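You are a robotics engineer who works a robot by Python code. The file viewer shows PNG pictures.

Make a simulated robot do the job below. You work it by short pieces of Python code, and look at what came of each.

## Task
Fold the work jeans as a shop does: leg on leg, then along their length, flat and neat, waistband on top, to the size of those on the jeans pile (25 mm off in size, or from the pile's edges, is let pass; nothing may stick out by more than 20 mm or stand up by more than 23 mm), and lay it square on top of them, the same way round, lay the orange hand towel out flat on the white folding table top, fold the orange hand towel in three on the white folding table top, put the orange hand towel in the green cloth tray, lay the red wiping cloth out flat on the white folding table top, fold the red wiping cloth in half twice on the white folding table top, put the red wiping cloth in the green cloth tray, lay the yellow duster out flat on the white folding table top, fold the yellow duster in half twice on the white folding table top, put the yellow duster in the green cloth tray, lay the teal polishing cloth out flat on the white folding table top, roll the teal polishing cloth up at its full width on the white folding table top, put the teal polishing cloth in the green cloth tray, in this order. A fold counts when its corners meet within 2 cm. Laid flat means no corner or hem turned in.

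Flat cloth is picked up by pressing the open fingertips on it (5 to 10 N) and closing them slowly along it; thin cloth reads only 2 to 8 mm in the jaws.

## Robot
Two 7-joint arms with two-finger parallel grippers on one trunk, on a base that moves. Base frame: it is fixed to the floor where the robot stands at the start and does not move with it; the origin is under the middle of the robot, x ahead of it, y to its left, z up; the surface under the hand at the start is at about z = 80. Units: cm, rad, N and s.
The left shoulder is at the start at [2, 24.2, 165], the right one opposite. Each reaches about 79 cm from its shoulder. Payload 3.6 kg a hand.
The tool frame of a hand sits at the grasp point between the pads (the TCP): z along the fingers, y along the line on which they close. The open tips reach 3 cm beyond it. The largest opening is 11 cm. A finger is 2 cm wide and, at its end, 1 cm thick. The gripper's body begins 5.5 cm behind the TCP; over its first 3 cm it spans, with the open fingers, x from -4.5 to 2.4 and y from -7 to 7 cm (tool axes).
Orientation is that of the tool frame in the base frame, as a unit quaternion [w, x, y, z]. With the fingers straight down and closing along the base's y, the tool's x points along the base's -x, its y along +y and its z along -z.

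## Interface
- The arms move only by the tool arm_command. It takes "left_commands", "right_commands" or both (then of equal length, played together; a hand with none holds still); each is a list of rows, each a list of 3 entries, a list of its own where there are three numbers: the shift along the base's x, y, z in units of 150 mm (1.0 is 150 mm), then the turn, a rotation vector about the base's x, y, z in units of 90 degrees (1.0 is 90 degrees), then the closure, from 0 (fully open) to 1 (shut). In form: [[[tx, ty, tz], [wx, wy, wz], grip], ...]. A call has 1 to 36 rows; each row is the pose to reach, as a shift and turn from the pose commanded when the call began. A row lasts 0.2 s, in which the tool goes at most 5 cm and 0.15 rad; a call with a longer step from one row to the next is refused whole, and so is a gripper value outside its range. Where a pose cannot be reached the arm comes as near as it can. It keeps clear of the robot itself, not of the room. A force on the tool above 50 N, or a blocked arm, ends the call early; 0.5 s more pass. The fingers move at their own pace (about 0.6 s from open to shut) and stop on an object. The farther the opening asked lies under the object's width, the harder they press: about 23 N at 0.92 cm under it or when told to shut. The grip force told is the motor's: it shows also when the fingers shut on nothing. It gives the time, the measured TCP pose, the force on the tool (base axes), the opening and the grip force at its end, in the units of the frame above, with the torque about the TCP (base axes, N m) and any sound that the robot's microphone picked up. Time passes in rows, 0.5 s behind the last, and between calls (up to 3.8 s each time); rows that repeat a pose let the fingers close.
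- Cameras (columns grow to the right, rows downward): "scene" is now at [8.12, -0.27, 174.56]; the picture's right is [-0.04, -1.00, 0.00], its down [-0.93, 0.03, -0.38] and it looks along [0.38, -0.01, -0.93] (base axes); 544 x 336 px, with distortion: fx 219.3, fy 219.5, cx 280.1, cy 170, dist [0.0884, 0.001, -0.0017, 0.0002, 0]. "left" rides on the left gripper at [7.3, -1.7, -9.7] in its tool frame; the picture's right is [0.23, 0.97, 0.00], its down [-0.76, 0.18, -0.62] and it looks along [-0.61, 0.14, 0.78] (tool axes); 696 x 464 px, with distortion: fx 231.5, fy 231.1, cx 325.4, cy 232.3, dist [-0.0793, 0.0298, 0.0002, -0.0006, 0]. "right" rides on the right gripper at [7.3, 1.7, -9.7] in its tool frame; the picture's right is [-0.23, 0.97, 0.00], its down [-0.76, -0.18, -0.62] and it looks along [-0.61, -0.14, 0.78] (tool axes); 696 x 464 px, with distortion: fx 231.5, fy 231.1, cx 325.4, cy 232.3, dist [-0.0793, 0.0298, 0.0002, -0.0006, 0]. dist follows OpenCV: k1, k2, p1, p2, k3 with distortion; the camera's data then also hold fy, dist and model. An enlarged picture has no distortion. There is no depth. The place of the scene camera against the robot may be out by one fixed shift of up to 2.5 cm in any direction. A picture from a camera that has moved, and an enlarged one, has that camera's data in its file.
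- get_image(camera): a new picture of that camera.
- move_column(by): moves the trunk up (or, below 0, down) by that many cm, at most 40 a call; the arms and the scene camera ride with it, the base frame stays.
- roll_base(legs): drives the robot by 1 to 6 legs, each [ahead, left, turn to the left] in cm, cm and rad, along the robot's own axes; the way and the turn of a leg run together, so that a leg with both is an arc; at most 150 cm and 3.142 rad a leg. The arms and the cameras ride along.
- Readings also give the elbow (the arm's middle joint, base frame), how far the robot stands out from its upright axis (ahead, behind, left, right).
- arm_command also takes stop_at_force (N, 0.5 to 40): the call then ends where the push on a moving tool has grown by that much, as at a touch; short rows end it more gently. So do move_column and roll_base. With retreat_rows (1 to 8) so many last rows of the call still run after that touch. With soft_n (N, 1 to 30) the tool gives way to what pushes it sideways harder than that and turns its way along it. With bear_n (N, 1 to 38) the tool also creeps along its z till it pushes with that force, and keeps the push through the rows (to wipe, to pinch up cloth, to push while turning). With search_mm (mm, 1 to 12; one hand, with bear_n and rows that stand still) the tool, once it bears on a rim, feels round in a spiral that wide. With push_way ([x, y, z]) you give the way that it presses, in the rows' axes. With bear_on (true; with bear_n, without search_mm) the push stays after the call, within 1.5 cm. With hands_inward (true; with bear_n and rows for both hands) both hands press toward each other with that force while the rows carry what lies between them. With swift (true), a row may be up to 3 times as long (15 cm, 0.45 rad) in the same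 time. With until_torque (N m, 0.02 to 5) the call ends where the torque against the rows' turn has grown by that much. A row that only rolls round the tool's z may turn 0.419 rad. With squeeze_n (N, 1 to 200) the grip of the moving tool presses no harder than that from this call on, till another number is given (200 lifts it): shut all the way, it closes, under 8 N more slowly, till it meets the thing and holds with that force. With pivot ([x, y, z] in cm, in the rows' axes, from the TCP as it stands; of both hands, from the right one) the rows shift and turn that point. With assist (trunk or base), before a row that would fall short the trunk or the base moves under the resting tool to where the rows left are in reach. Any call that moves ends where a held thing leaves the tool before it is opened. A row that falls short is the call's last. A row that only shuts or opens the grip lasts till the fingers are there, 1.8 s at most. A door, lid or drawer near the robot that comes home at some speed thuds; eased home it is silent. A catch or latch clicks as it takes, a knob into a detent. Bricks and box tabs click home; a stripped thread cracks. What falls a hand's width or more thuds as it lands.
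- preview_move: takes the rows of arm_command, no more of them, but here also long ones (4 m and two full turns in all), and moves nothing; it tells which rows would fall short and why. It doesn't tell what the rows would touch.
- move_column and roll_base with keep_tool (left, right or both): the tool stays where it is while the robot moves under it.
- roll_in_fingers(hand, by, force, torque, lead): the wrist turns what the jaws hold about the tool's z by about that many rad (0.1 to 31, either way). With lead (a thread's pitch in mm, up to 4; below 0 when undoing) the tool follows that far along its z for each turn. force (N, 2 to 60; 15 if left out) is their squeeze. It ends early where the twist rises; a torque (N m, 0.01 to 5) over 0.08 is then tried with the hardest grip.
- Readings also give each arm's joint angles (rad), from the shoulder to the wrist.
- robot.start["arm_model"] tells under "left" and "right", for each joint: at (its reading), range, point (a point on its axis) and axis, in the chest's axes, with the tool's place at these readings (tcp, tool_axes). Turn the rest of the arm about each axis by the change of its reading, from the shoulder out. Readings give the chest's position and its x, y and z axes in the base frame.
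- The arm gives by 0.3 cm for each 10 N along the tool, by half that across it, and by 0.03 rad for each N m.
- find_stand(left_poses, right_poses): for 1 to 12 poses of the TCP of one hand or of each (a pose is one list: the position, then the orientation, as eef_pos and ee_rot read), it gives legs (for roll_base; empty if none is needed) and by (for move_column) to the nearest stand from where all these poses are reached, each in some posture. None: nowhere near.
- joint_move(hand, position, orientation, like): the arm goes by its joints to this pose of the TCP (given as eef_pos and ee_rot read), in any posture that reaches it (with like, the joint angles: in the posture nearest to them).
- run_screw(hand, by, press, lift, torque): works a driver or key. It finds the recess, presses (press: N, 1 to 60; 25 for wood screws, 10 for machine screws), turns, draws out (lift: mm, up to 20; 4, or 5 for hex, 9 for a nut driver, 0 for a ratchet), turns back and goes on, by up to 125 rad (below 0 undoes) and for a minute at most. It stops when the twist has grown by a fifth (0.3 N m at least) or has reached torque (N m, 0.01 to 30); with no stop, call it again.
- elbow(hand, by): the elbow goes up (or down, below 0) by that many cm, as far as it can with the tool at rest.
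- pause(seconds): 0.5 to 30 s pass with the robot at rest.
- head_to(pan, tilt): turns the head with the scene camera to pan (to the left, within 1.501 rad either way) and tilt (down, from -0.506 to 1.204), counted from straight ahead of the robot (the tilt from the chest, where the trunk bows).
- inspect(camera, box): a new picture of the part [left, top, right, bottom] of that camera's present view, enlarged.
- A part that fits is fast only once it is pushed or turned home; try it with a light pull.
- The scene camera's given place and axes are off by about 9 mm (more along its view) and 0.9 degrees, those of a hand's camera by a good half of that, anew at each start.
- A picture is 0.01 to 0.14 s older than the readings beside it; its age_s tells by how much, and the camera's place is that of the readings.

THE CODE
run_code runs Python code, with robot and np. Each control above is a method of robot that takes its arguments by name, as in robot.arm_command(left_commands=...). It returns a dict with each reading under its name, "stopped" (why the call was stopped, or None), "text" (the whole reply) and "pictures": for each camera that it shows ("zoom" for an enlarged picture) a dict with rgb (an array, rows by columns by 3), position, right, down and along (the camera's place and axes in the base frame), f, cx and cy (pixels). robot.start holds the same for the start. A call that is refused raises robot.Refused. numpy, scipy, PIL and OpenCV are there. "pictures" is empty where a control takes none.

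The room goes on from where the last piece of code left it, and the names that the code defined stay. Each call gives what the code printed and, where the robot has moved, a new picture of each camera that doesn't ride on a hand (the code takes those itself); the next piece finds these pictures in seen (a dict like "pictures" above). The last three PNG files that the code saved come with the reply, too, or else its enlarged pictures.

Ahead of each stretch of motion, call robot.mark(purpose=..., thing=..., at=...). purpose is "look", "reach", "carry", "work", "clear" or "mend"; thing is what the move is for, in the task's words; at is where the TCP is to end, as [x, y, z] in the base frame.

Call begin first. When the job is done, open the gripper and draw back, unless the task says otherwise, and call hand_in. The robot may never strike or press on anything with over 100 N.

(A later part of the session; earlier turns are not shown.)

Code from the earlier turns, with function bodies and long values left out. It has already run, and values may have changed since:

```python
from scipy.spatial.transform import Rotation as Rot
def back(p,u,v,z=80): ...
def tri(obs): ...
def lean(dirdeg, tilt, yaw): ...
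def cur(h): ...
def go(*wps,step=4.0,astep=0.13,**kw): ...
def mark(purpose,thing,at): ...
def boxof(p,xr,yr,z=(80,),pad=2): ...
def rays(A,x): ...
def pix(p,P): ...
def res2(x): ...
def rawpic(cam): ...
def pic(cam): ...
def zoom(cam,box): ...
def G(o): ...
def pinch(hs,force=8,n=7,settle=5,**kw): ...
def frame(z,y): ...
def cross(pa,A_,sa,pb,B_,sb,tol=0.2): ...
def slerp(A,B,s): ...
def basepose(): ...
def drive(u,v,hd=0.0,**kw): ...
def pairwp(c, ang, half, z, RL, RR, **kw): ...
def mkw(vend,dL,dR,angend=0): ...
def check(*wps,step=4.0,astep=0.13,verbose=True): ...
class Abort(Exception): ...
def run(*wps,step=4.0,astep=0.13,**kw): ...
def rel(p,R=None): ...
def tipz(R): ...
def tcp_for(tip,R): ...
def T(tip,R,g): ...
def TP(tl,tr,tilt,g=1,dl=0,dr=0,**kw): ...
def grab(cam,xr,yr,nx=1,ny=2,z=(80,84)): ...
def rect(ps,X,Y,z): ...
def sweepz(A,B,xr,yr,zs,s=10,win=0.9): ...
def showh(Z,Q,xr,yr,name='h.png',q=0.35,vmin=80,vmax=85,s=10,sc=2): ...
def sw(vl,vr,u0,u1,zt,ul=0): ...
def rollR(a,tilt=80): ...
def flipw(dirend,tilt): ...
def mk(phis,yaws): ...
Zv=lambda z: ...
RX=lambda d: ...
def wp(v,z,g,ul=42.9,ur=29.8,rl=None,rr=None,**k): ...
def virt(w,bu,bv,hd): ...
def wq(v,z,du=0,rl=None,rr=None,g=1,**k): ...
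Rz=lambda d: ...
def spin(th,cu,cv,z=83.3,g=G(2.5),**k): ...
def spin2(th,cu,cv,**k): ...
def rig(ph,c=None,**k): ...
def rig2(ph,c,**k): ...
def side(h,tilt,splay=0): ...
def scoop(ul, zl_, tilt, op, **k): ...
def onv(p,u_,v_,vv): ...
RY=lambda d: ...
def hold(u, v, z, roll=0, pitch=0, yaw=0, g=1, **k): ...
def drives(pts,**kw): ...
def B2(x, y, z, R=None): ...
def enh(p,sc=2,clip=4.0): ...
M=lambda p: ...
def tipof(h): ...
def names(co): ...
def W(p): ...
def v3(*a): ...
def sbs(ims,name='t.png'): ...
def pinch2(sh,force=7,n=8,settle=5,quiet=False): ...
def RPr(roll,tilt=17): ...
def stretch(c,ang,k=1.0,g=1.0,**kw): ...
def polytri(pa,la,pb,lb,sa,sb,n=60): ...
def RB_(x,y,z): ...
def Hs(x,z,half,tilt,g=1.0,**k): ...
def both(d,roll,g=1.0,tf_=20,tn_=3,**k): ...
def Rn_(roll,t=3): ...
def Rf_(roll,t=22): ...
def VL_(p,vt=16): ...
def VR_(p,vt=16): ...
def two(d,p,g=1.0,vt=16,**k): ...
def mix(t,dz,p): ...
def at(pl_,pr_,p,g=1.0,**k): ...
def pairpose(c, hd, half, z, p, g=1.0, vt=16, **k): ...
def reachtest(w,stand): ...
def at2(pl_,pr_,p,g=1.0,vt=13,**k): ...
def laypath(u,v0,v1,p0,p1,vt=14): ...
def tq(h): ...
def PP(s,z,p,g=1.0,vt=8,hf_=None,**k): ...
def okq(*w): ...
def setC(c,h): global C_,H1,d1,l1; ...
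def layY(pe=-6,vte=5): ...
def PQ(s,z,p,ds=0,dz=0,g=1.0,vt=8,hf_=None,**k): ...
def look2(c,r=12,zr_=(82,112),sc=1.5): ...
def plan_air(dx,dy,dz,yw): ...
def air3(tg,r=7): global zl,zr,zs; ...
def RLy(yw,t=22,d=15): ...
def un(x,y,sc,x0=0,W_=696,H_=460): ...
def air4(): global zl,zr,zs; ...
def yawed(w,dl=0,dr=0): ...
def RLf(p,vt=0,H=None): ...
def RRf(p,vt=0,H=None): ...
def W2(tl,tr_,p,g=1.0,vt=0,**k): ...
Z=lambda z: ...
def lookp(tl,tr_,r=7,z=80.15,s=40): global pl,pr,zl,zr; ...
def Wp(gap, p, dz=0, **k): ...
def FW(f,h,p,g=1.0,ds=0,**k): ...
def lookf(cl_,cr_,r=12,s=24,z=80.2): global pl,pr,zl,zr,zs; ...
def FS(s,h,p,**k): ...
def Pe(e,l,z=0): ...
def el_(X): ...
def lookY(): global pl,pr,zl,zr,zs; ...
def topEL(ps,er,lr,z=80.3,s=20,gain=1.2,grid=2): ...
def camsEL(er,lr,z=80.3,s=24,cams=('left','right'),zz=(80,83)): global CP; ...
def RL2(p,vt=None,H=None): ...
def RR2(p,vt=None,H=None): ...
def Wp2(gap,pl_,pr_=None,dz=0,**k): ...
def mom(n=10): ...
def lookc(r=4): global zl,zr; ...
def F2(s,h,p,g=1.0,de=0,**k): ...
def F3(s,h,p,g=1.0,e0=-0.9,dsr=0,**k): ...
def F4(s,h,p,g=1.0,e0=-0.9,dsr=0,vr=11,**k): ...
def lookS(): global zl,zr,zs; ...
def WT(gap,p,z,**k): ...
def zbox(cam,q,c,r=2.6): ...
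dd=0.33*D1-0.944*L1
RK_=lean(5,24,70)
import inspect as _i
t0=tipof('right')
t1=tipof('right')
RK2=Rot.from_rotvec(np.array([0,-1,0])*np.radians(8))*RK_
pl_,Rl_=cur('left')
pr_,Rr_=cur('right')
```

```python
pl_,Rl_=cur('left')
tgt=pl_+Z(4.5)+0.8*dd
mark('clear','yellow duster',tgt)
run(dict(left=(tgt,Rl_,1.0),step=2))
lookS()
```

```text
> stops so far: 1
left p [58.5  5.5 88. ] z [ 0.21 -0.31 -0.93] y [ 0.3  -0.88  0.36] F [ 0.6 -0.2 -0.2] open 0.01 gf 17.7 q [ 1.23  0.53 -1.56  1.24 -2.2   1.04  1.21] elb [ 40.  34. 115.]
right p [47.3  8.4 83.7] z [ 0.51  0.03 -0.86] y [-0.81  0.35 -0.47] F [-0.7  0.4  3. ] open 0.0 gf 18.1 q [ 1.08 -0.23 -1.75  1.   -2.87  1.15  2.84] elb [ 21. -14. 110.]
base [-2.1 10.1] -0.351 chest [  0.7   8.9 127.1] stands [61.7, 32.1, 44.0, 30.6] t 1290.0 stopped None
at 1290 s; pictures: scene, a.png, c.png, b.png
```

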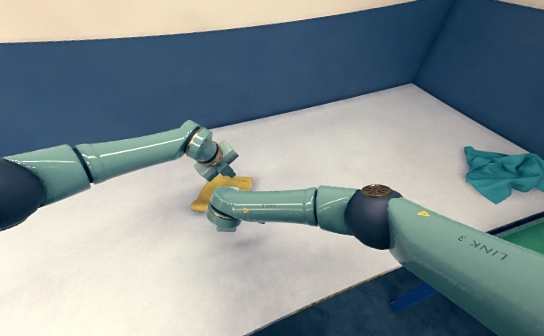

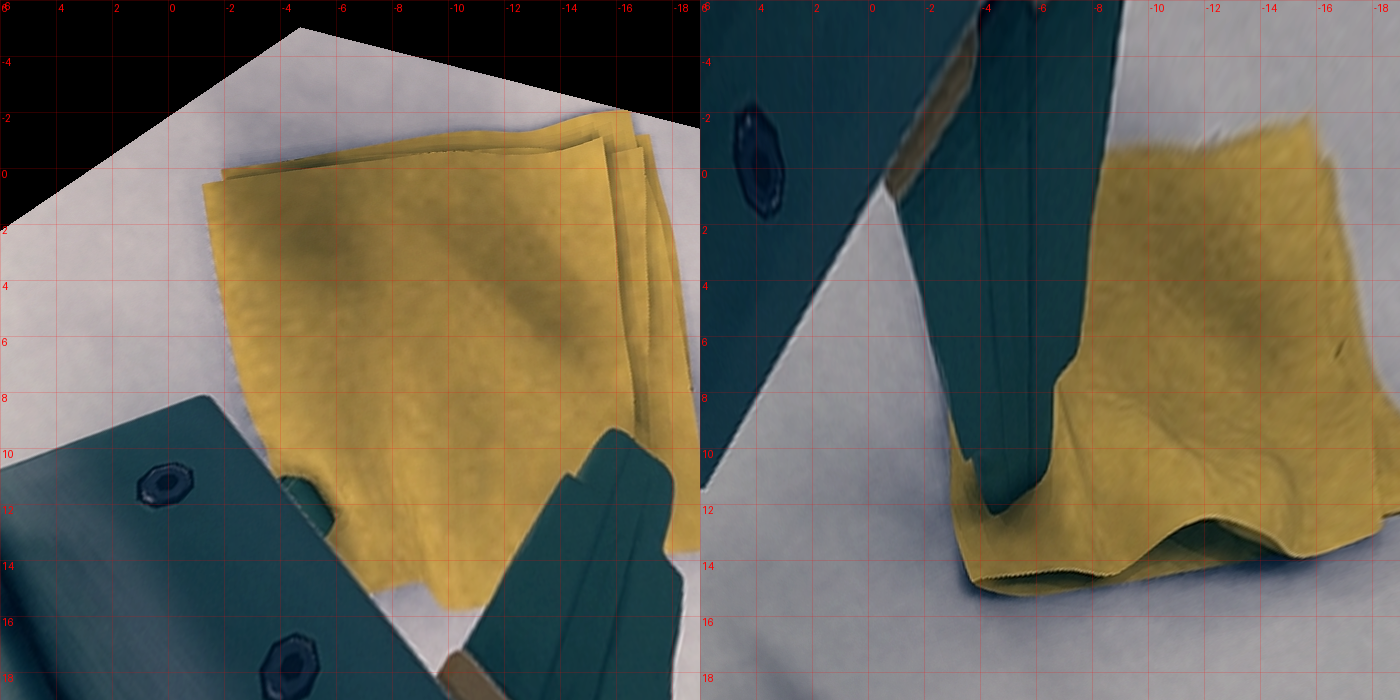

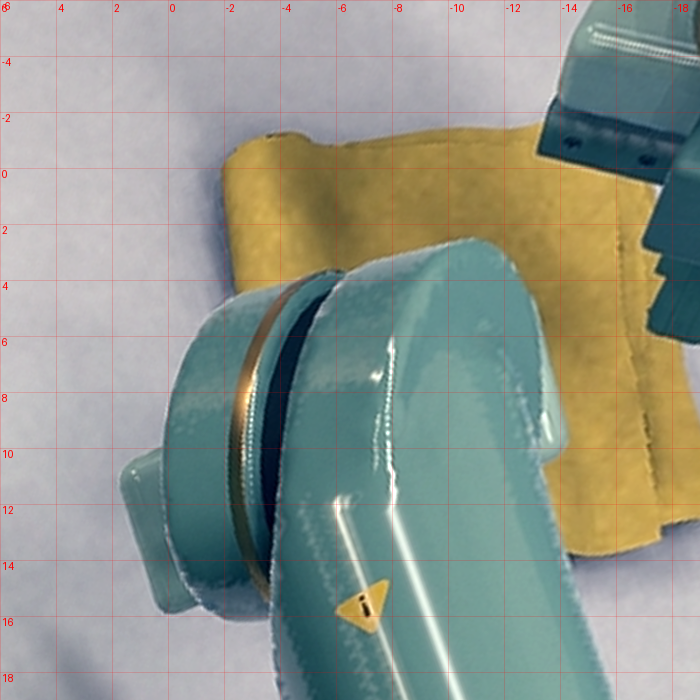

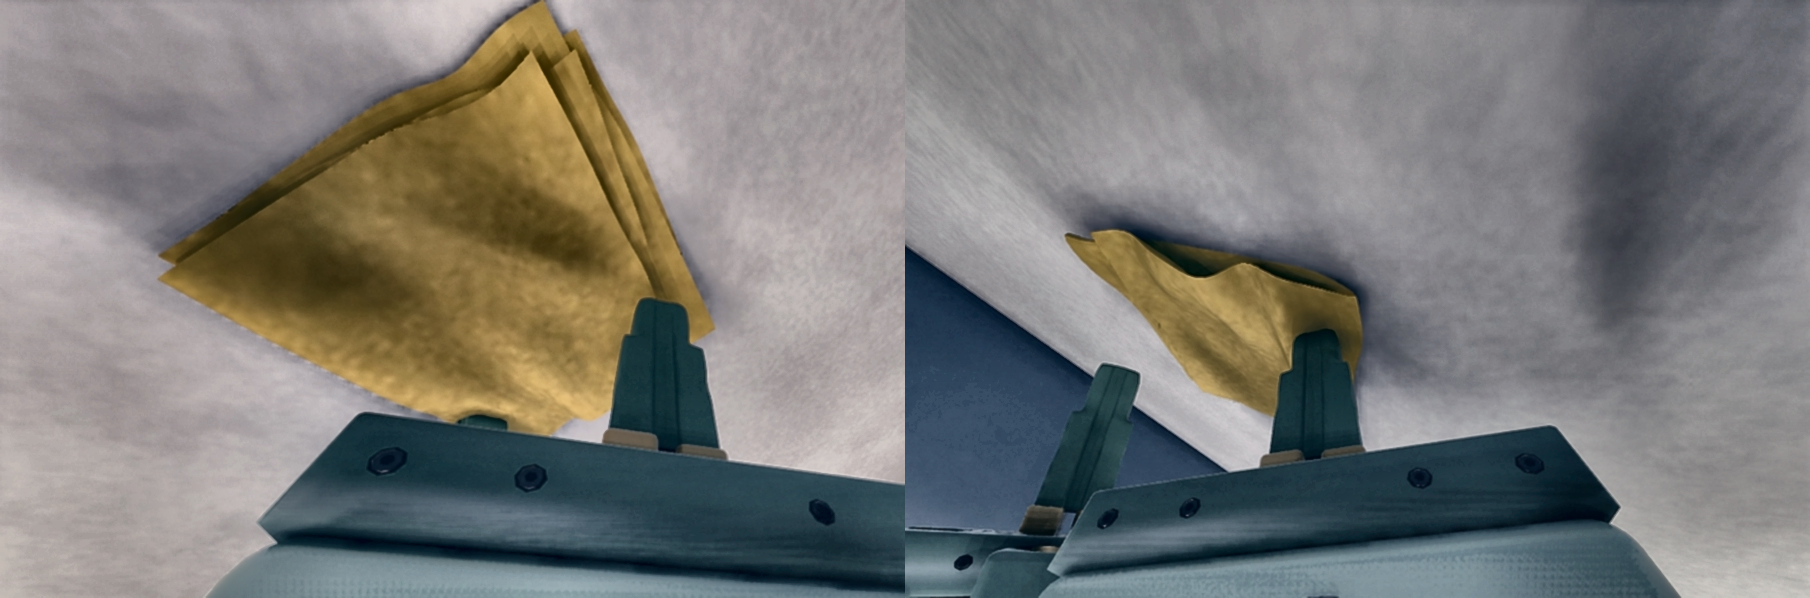

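```python
pl=pic('left'); pr=pic('right')
c=Pe(-1.2,-16.3)
zl=zoom('left',boxof(pl,(c[0]-3,c[0]+3),(c[1]-3,c[1]+3),(80,82))); zr=zoom('right',boxof(pr,(c[0]-3,c[0]+3),(c[1]-3,c[1]+3),(80,82)))
sbs([enh(zl,1.3,2.5),enh(zr,1.3,2.5)],'a.png'); print(zl['rgb'].shape,zr['rgb'].shape)
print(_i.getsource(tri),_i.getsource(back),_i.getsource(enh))
```

```text
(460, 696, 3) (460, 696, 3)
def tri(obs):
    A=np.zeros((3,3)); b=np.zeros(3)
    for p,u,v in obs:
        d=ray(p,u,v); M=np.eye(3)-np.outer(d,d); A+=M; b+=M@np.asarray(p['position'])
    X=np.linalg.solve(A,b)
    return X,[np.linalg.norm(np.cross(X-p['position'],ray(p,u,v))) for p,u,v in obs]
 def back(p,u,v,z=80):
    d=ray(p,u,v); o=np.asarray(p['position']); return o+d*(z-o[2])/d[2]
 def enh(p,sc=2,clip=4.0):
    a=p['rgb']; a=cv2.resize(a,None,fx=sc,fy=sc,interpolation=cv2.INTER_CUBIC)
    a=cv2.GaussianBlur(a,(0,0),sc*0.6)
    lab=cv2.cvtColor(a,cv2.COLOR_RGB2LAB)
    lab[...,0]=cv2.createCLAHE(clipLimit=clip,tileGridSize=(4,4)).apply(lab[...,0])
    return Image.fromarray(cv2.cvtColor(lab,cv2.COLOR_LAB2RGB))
at 1290 s; pictures: a.png
```

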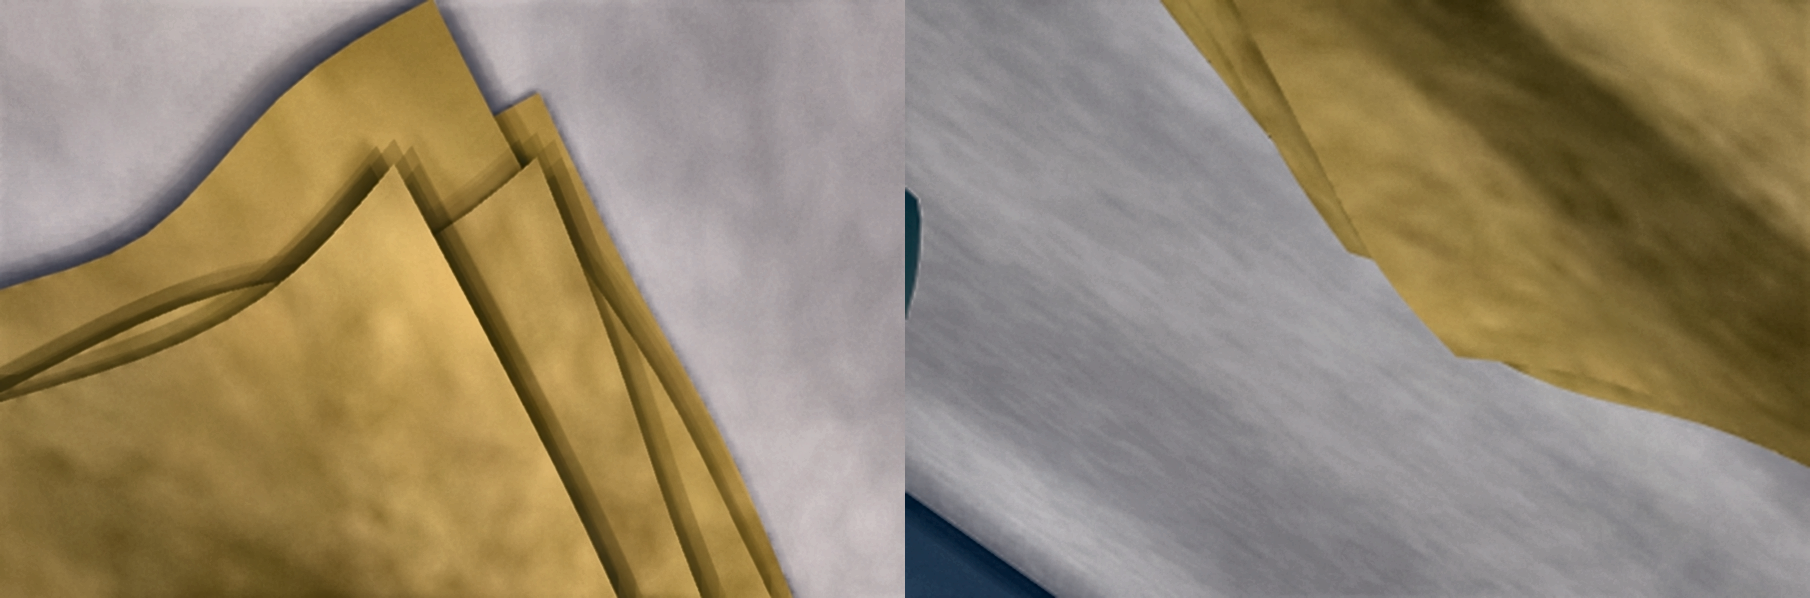

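```python
s=1.3
L4=tri([(zl,395/s,165/s),(zr,(1456-905)/s,356/s)]); print('L4',el_(L4[0]),L4[1])
L1_=tri([(zl,539/s,93/s),(zr,(1349-905)/s,251/s)]); print('L1',el_(L1_[0]),L1_[1])
P_={'L4':L4[0],'L1':back(zl,539/s,93/s,80.2),'L2':back(zl,433/s,-3/s,80.4),'L3':back(zl,537/s,157/s,80.65)}
for k in P_: print(k,el_(P_[k]))
import itertools
for a,b in itertools.combinations(P_,2): print(a,b,round(float(np.linalg.norm(P_[a]-P_[b])),2))
print(el_(zl['position']),el_(zr['position']))
```

```text
L4 [ -1.2 -15.4   0.9] [np.float64(0.12536820375493837), np.float64(0.12536820375494911)]
L1 [ -1.3 -17.2   0.3] [np.float64(0.11812520472135463), np.float64(0.11812520472135134)]
L4 [ -1.2 -15.4   0.9]
L1 [ -1.2 -17.3   0.2]
L2 [ -2.1 -16.5   0.4]
L3 [ -0.8 -16.9   0.7]
L4 L1 2.05
L4 L2 1.6
L4 L3 1.65
L1 L2 1.19
L1 L3 0.73
L2 L3 1.44
[ -0.5 -13.4  16.8] [23.8 -1.6 10.2]
at 1290 s; pictures: none, as the robot has not moved
```

```python
aR=Pe(3.3,-3.9); aF=Pe(1.0,-13.6); ds=(aF-aR)/np.linalg.norm(aF-aR); cS=aR+5.0*ds
angS=np.degrees(np.arctan2(ds[1],ds[0])); RS_=lean(0,0,angS+270)
RGr=Rz(-31)*RY(-6)*lean(90,13,90)
t1=tipof('right'); Rr_=cur('right')[1]
w1=dict(right=T(t1+Z(3)+v3(-0.8,-0.8,0),Rr_,1.0),left=(cur('left')[0]+Z(0.5),None,1.0))
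w2=dict(right=T(Pe(17,-4.5,87),RGr,G(3.6)),left=T(cS-0.6*ds+Z(85.5),slerp(cur('left')[1],RS_,0.8),G(9.0)))
w3=dict(right=(),left=T(cS-0.6*ds+Z(83.0),RS_,G(9.0)),step=1.5)
print(angS,check(w1,w2,w3))
mark('reach','yellow duster',w3['left'][0])
run(w1,w2,w3)
lookS()
```

```text
-26.660751096636577 True
  > stops so far: 1
left p [57.  13.2 85.8] z [ 0.  0. -1.] y [ 0.89 -0.45 -0.  ] F [ 0.4 -1.1 -0.7] open 8.95 gf 0.0 q [ 1.25  0.52 -1.59  1.12 -2.22  1.45  1.69] elb [ 40.  34. 115.]
right p [44.3  4.1 89.7] z [ 0.21  0.14 -0.97] y [-0.85  0.51 -0.11] F [ 0.9  0.2 -0.5] open 3.61 gf 0.0 q [ 1.22 -0.03 -1.61  1.25 -2.48  1.41  2.7 ] elb [ 22. -20. 114.]
base [-2.1 10.1] -0.351 chest [  0.9   8.9 127. ] stands [60.4, 32.1, 43.7, 29.7] t 1292.9 stopped None
at 1293 s; pictures: scene, a.png, c.png, b.png
```

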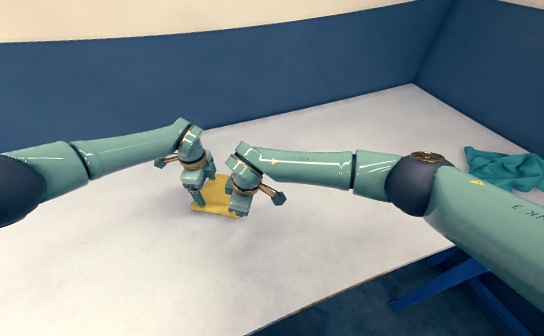

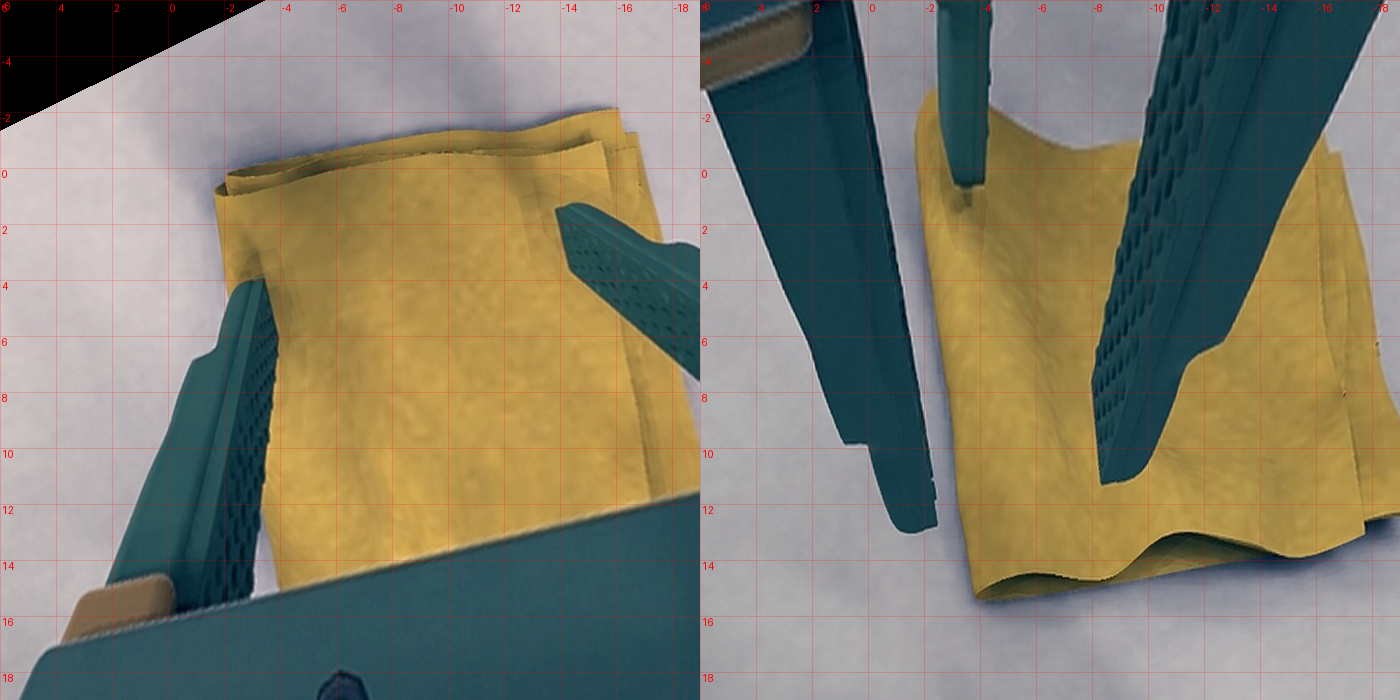

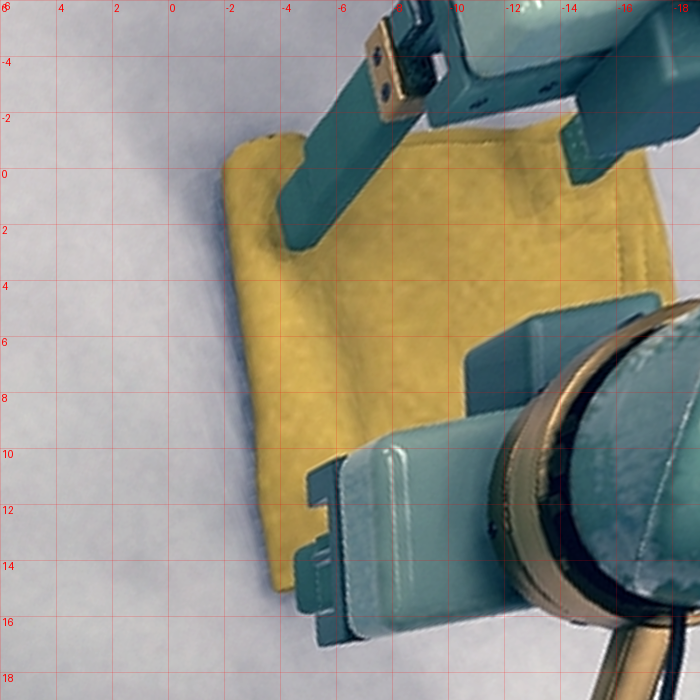

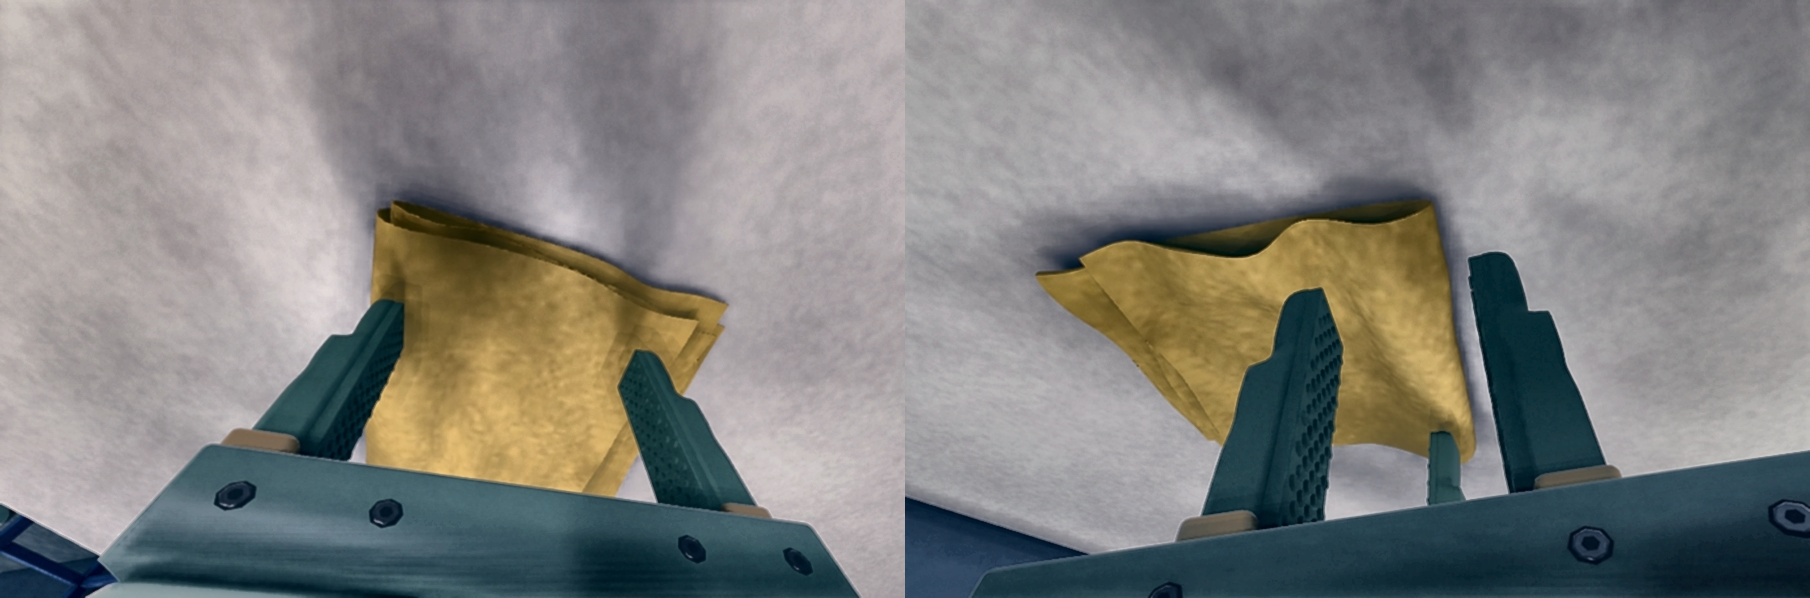

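```python
mark('work','yellow duster',tcp_for(cS+0.3*ds+Z(80.7),RS_))
run(dict(left=T(cS+Z(81.1),RS_,G(9.0)),step=0.6))
p0,R0=cur('left')
r=go(dict(left=(p0,RS_,G(9.0)),n=4),bear_n=5,bear_on=True)
print(tq('left'),el_(tipof('left')))
lookS()
```

```text
> stops so far: 1
left p [57.8 13.3 84.1] z [-0.01 -0.   -1.  ] y [ 0.89 -0.45 -0.  ] F [ 0.5 -1.2  0.4] open 8.94 gf 0.2 q [ 1.22  0.48 -1.58  1.01 -2.2   1.41  1.64] elb [ 40.  33. 115.]
right p [44.3  4.1 89.7] z [ 0.21  0.14 -0.97] y [-0.85  0.51 -0.11] F [-0.1  0.3  0. ] open 3.61 gf 0.1 q [ 1.22 -0.03 -1.61  1.25 -2.48  1.41  2.7 ] elb [ 22. -20. 114.]
base [-2.1 10.1] -0.351 chest [  0.9   8.8 127. ] stands [61.1, 32.1, 42.4, 29.7] t 1294.2 stopped None
  > stops so far: 1
left p [57.8 13.2 83.6] z [ 0. -0. -1.] y [ 0.89 -0.45  0.  ] F [ 0.7 -0.7  4. ] open 8.95 gf 0.1 q [ 1.21  0.47 -1.58  1.   -2.21  1.4   1.64] elb [ 39.  33. 114.]
right p [44.2  4.1 89.8] z [ 0.21  0.14 -0.97] y [-0.85  0.51 -0.11] F [-0.4  0.4 -0.3] open 3.61 gf 0.0 q [ 1.22 -0.03 -1.61  1.25 -2.48  1.4   2.7 ] elb [ 22. -20. 114.]
base [-2.1 10.1] -0.351 chest [  0.8   8.9 127. ] stands [61.0, 32.1, 42.1, 29.7] t 1295.5 stopped None
[ 0.09447684  0.13518183 -0.03      ] [ 2.  -8.9  0.6]
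at 1296 s; pictures: scene, a.png, c.png, b.png
```

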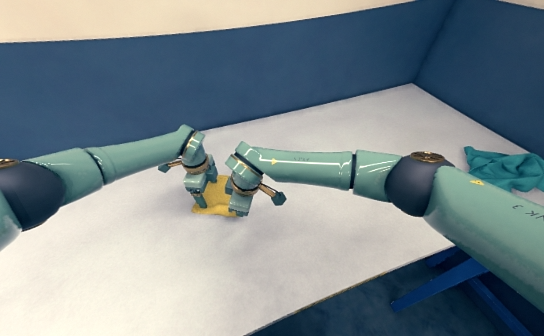

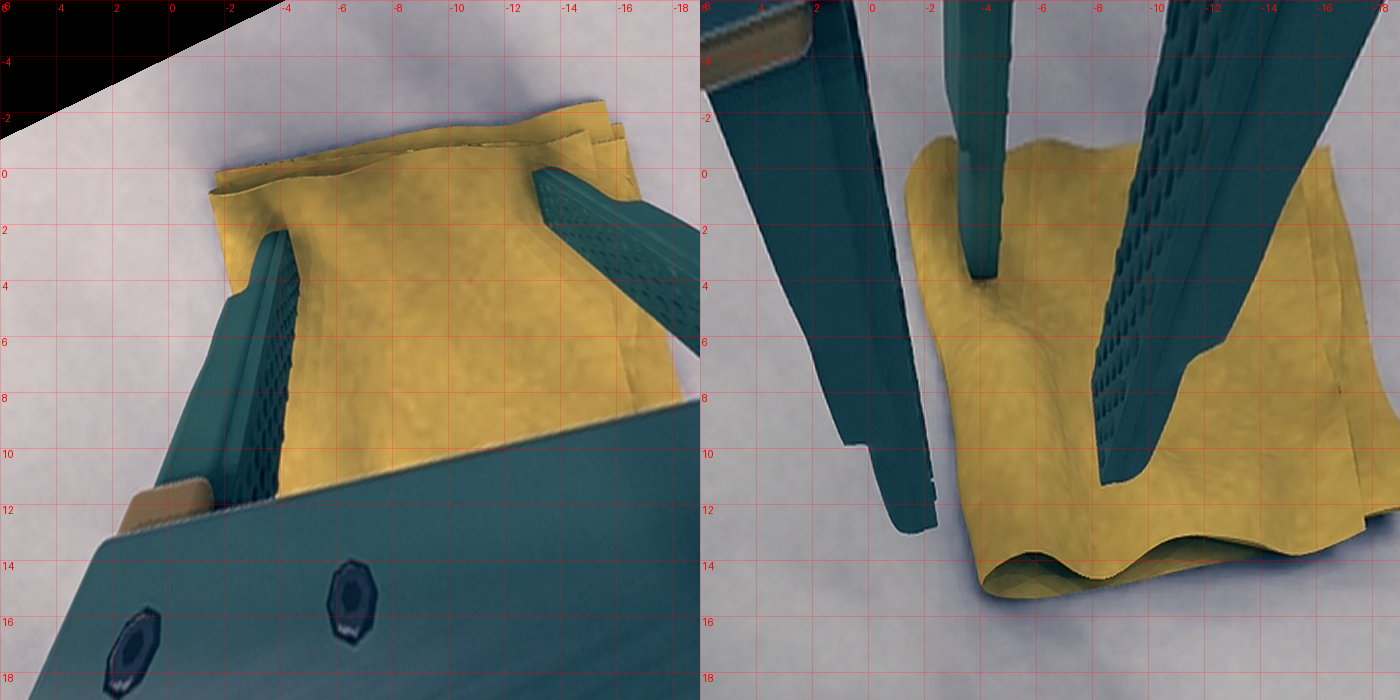

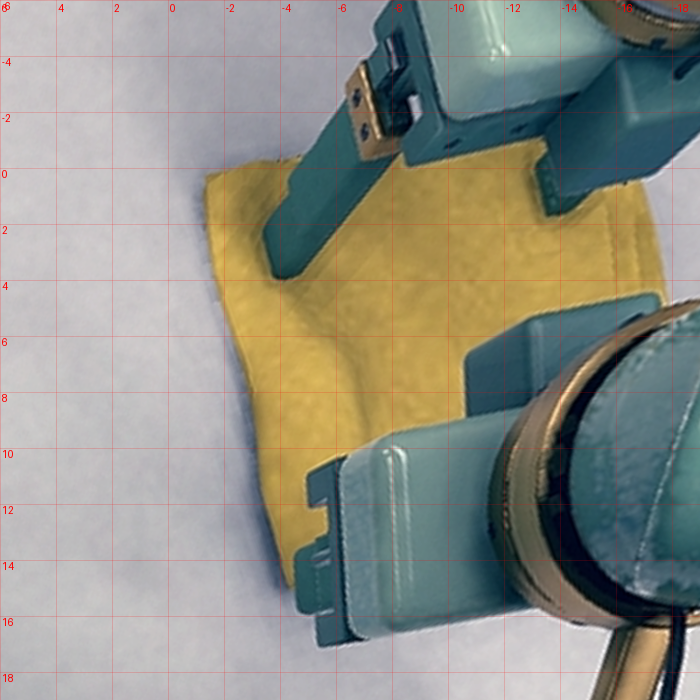

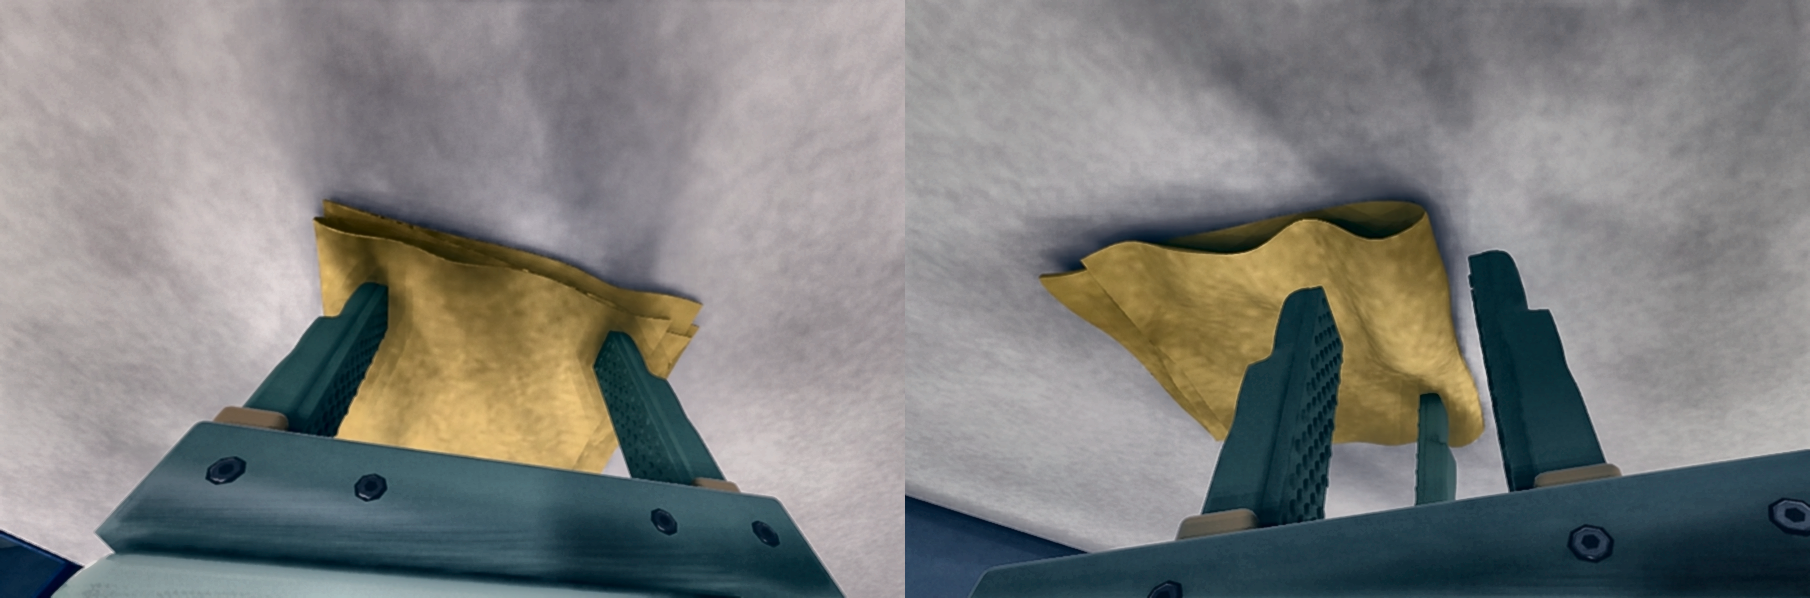

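```python
p0,R0=cur('left')
Rt=Rot.from_rotvec(np.array([-ds[1],ds[0],0])*np.radians(0.3))*RS_
r=go(dict(left=(p0,Rt,G(9.0)),n=2),dict(left=(p0+0.35*ds,Rt,G(9.7)),n=2),dict(left=(),n=2),bear_n=6,bear_on=True)
print(tq('left'),el_(tipof('left')))
lookS()
```

```text
> stops so far: 1
left p [58.  13.1 83.4] z [-0.01  0.01 -1.  ] y [ 0.89 -0.45 -0.01] F [-1.6  0.8  4.9] open 9.73 gf 0.0 q [ 1.21  0.44 -1.58  0.95 -2.19  1.41  1.61] elb [ 40.  32. 114.]
right p [44.2  4.2 89.8] z [ 0.21  0.14 -0.97] y [-0.85  0.51 -0.11] F [ 0.3 -0.3  0.2] open 3.61 gf 0.0 q [ 1.22 -0.03 -1.61  1.25 -2.48  1.4   2.7 ] elb [ 22. -20. 114.]
base [-2.1 10.1] -0.351 chest [  0.7   8.8 127. ] stands [61.8, 32.1, 41.3, 29.7] t 1296.9 stopped None
[ 0.09941357  0.17611627 -0.02      ] [ 2.  -9.1  0.4]
at 1297 s; pictures: scene, a.png, c.png, b.png
```

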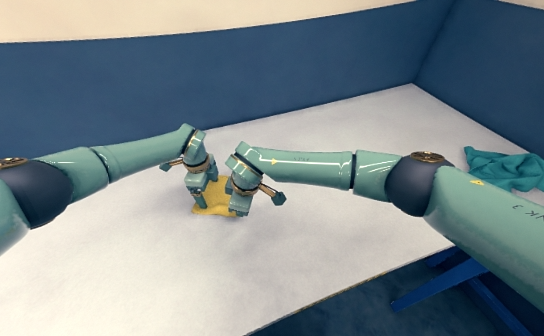

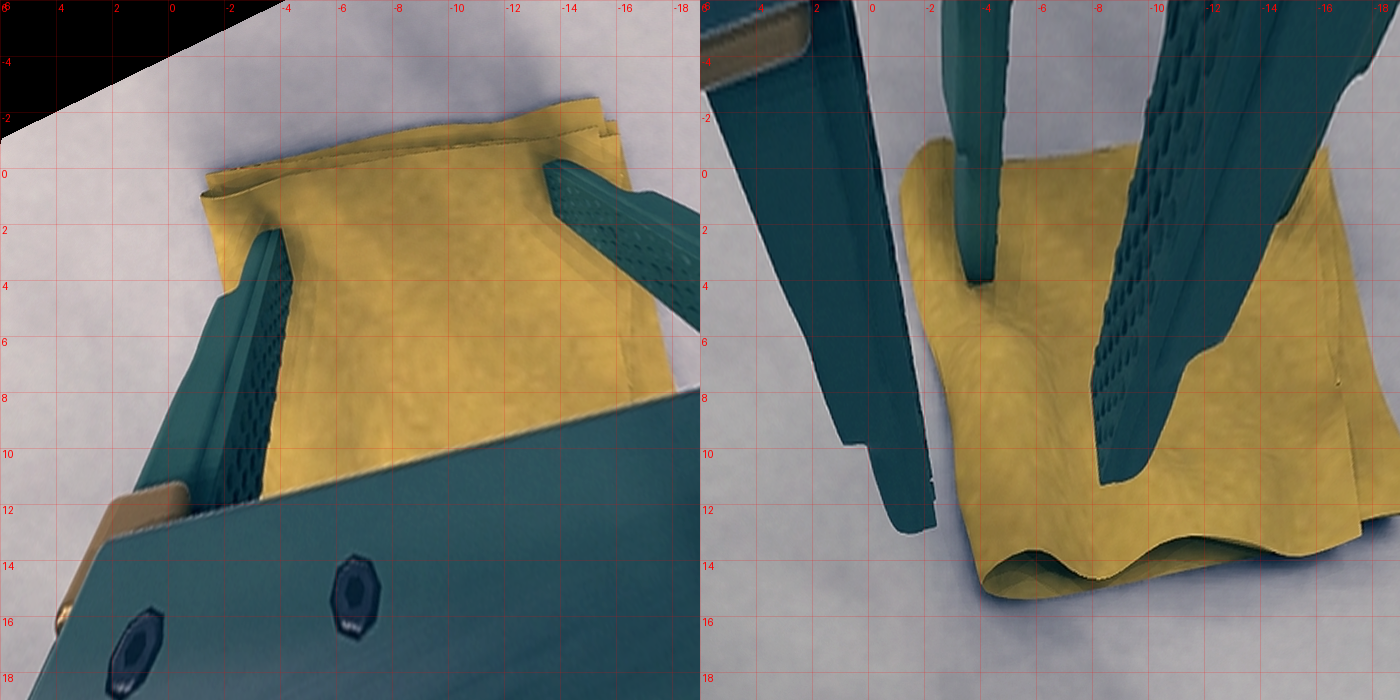

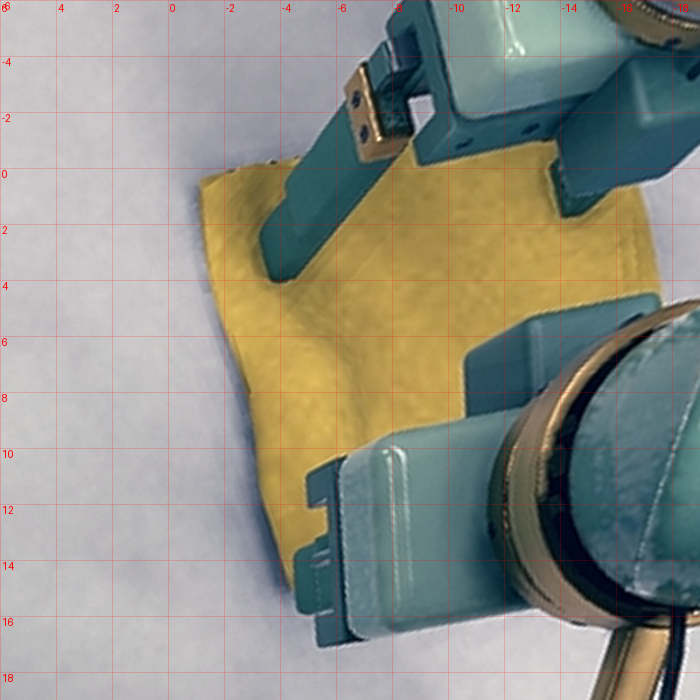

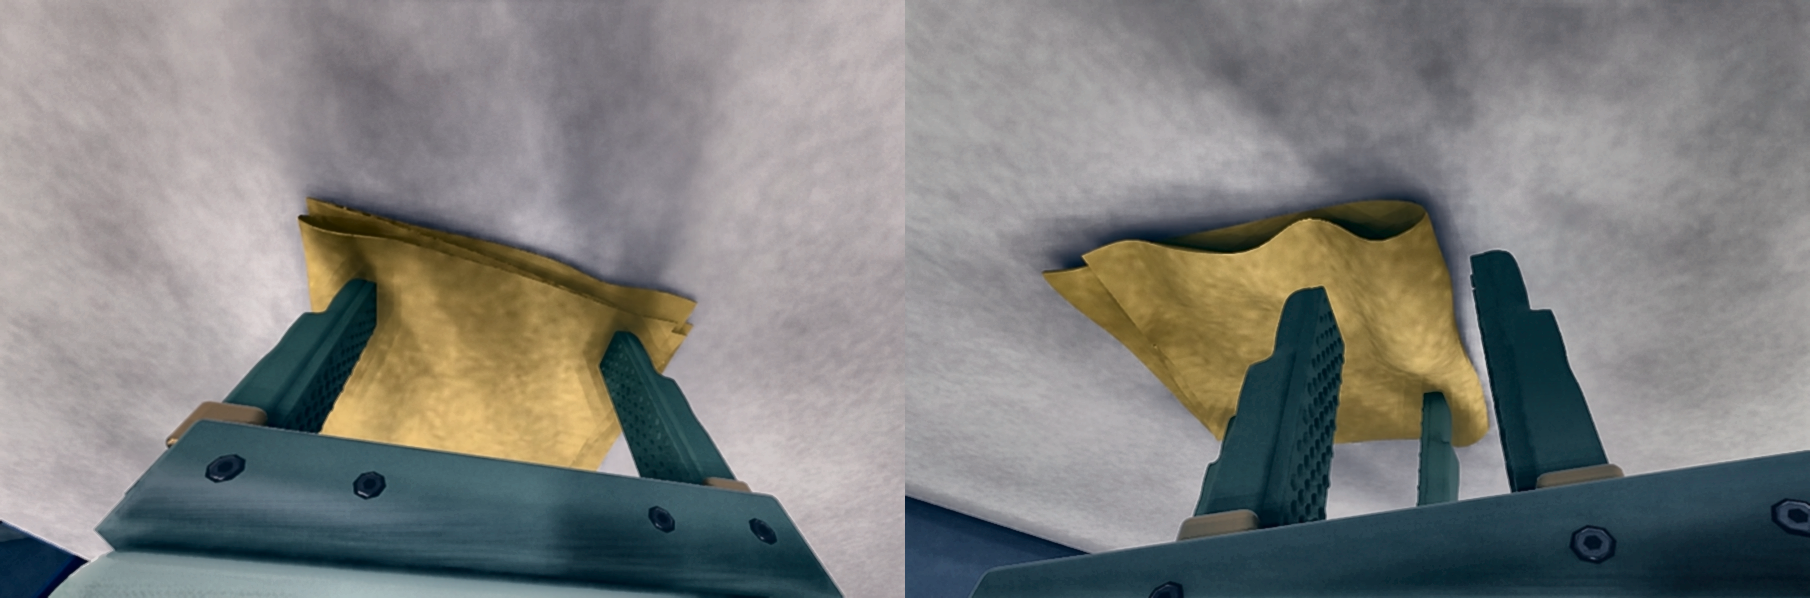

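```python
RGl=Rz(-31)*RY(-6)*lean(-90,13,270)
p0,R0=cur('left')
w1=dict(left=(p0+Z(3),R0,G(9.7)),step=1.5)
w2=dict(left=T(Pe(0.5,-3.0,88),RGl,G(3.6)))
mark('clear','yellow duster',w2['left'][0])
run(w1,w2)
robot.pause(seconds=1.0)
lookS()
```

```text
> stops so far: 1
left p [54.4 19.  90.7] z [-0.02 -0.24 -0.97] y [ 0.85 -0.51  0.11] F [ 0.5 -0.1 -0.8] open 3.64 gf 0.0 q [ 1.19  0.89 -1.44  1.51 -2.06  1.33  1.58] elb [ 37.  45. 117.]
right p [44.2  4.2 89.8] z [ 0.21  0.14 -0.97] y [-0.85  0.51 -0.11] F [ 0.1 -0.6 -0.6] open 3.61 gf 0.0 q [ 1.22 -0.03 -1.61  1.25 -2.48  1.41  2.7 ] elb [ 22. -20. 114.]
base [-2.1 10.1] -0.351 chest [  0.7   8.8 126.9] stands [55.5, 32.1, 53.4, 29.7] t 1299.0 stopped None
at 1300 s; pictures: scene, a.png, c.png, b.png
```

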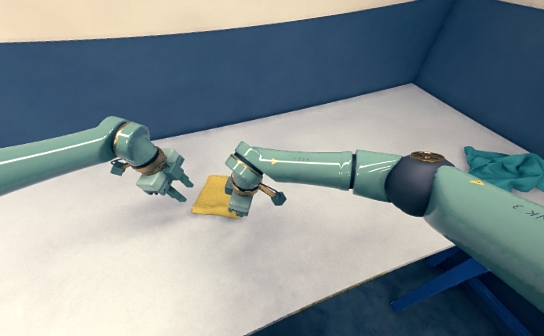

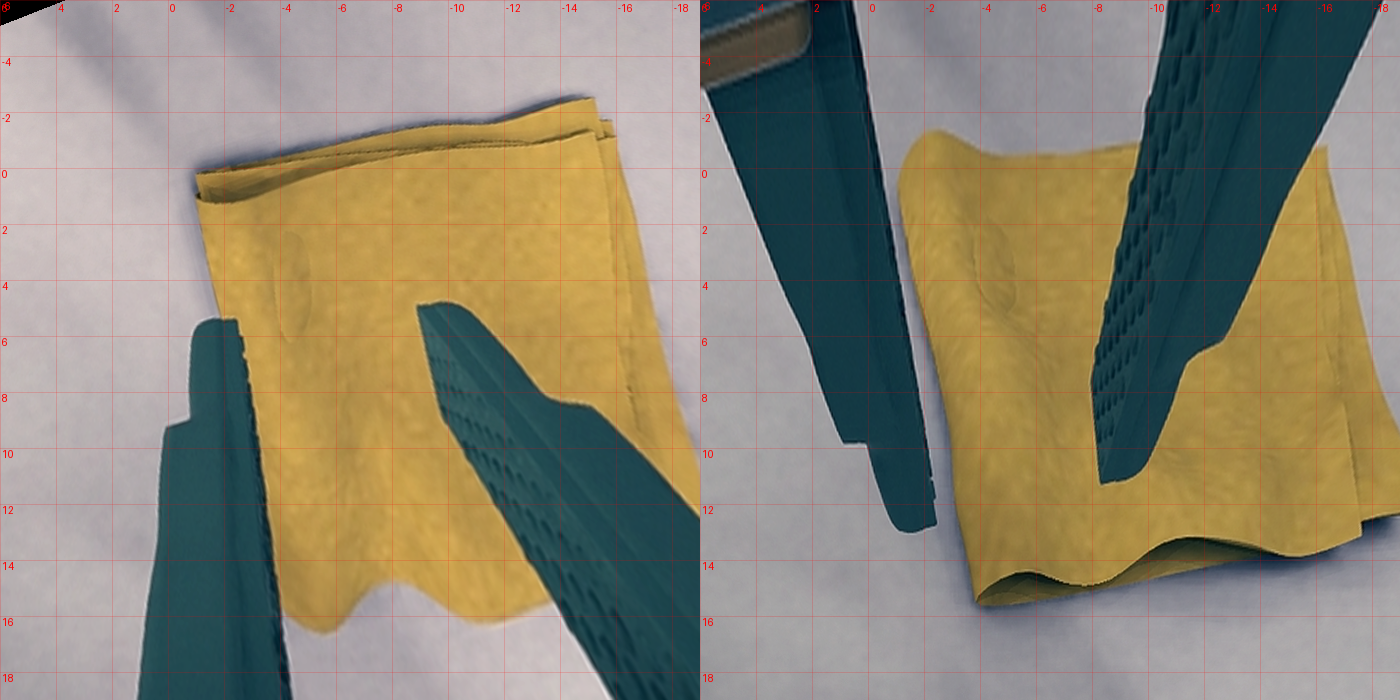

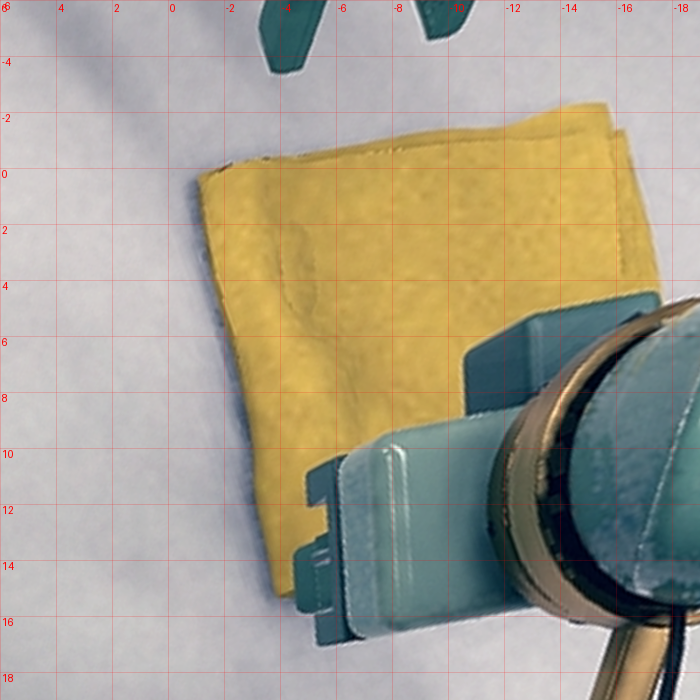

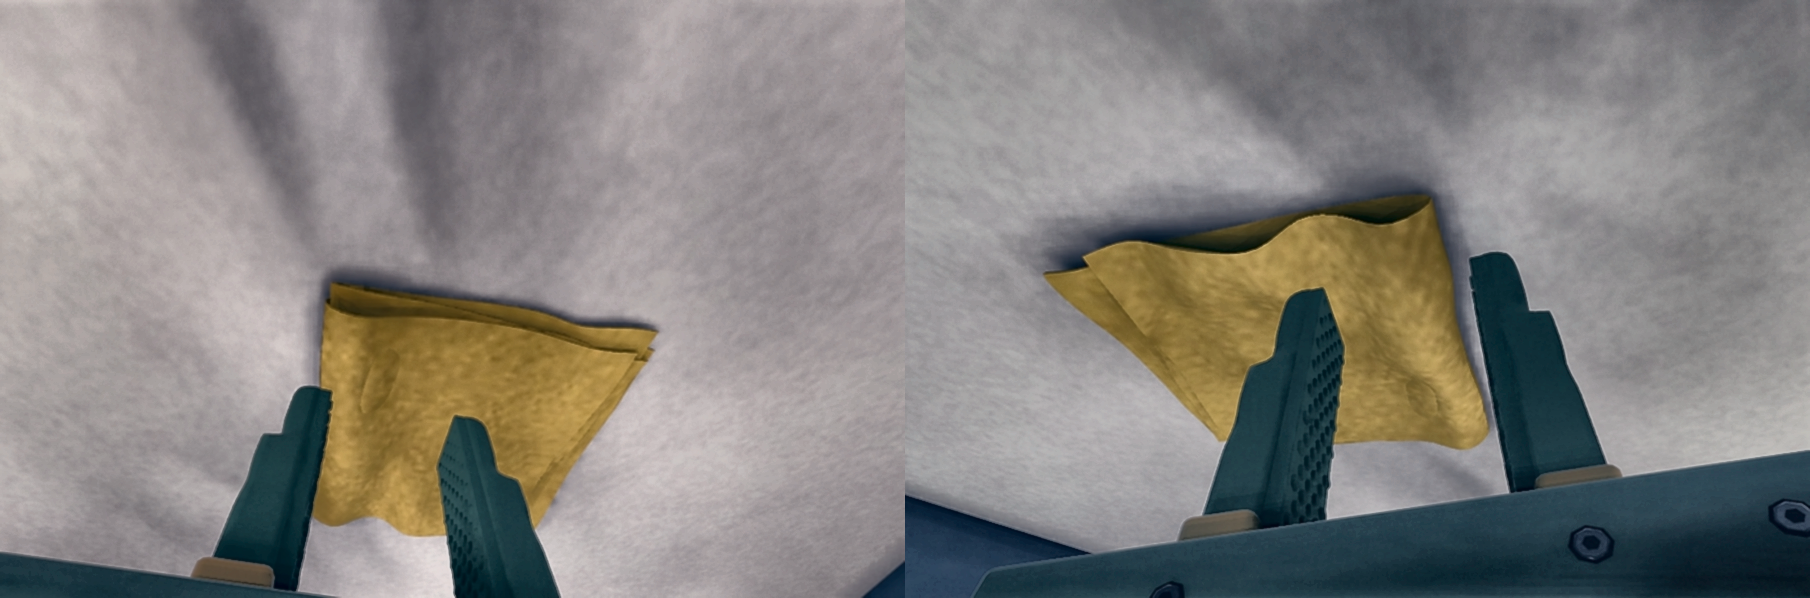

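```python
fa=Pe(0.2,-1.05); fb=Pe(15.5,-3.8); ed=(fb-fa)/np.linalg.norm(fb-fa); fw=np.array([-ed[1],ed[0],0]); HY=np.degrees(np.arctan2(fw[1],fw[0])); print(HY)
cY=(fa+fb)/2+1.3*fw
w1=pairpose(cY[:2],HY,5.75,83.0,-6,g=G(3.6),vt=13); w2=pairpose(cY[:2],HY,5.75,81.3,-6,g=G(3.6),vt=13,step=0.9)
print(check(w1,w2))
mark('reach','yellow duster',w2['left'][0])
run(w1,w2)
print(el_(tipof('left')),el_(tipof('right')))
lookc()
```

```text
-29.81053613031979
True
  > stops so far: 1
left p [53.1 17.9 84.2] z [-0.03 -0.25 -0.97] y [ 0.86 -0.5   0.11] F [-0.2 -0.7 -0.5] open 3.64 gf 0.0 q [ 1.06  0.81 -1.44  1.4  -2.07  1.19  1.61] elb [ 36.  43. 114.]
right p [46.6  6.9 84.2] z [ 0.19  0.15 -0.97] y [-0.86  0.5  -0.1 ] F [-0.   0.4 -0.6] open 3.61 gf 0.0 q [ 1.11 -0.24 -1.59  0.82 -2.43  1.25  2.54] elb [ 22. -13. 112.]
base [-2.1 10.1] -0.351 chest [  0.7   8.8 126.9] stands [54.6, 32.1, 51.6, 30.6] t 1301.4 stopped None
[ 2.1 -2.7  1.3] [13.4 -4.5  1.3]
at 1301 s; pictures: scene, a.png
```

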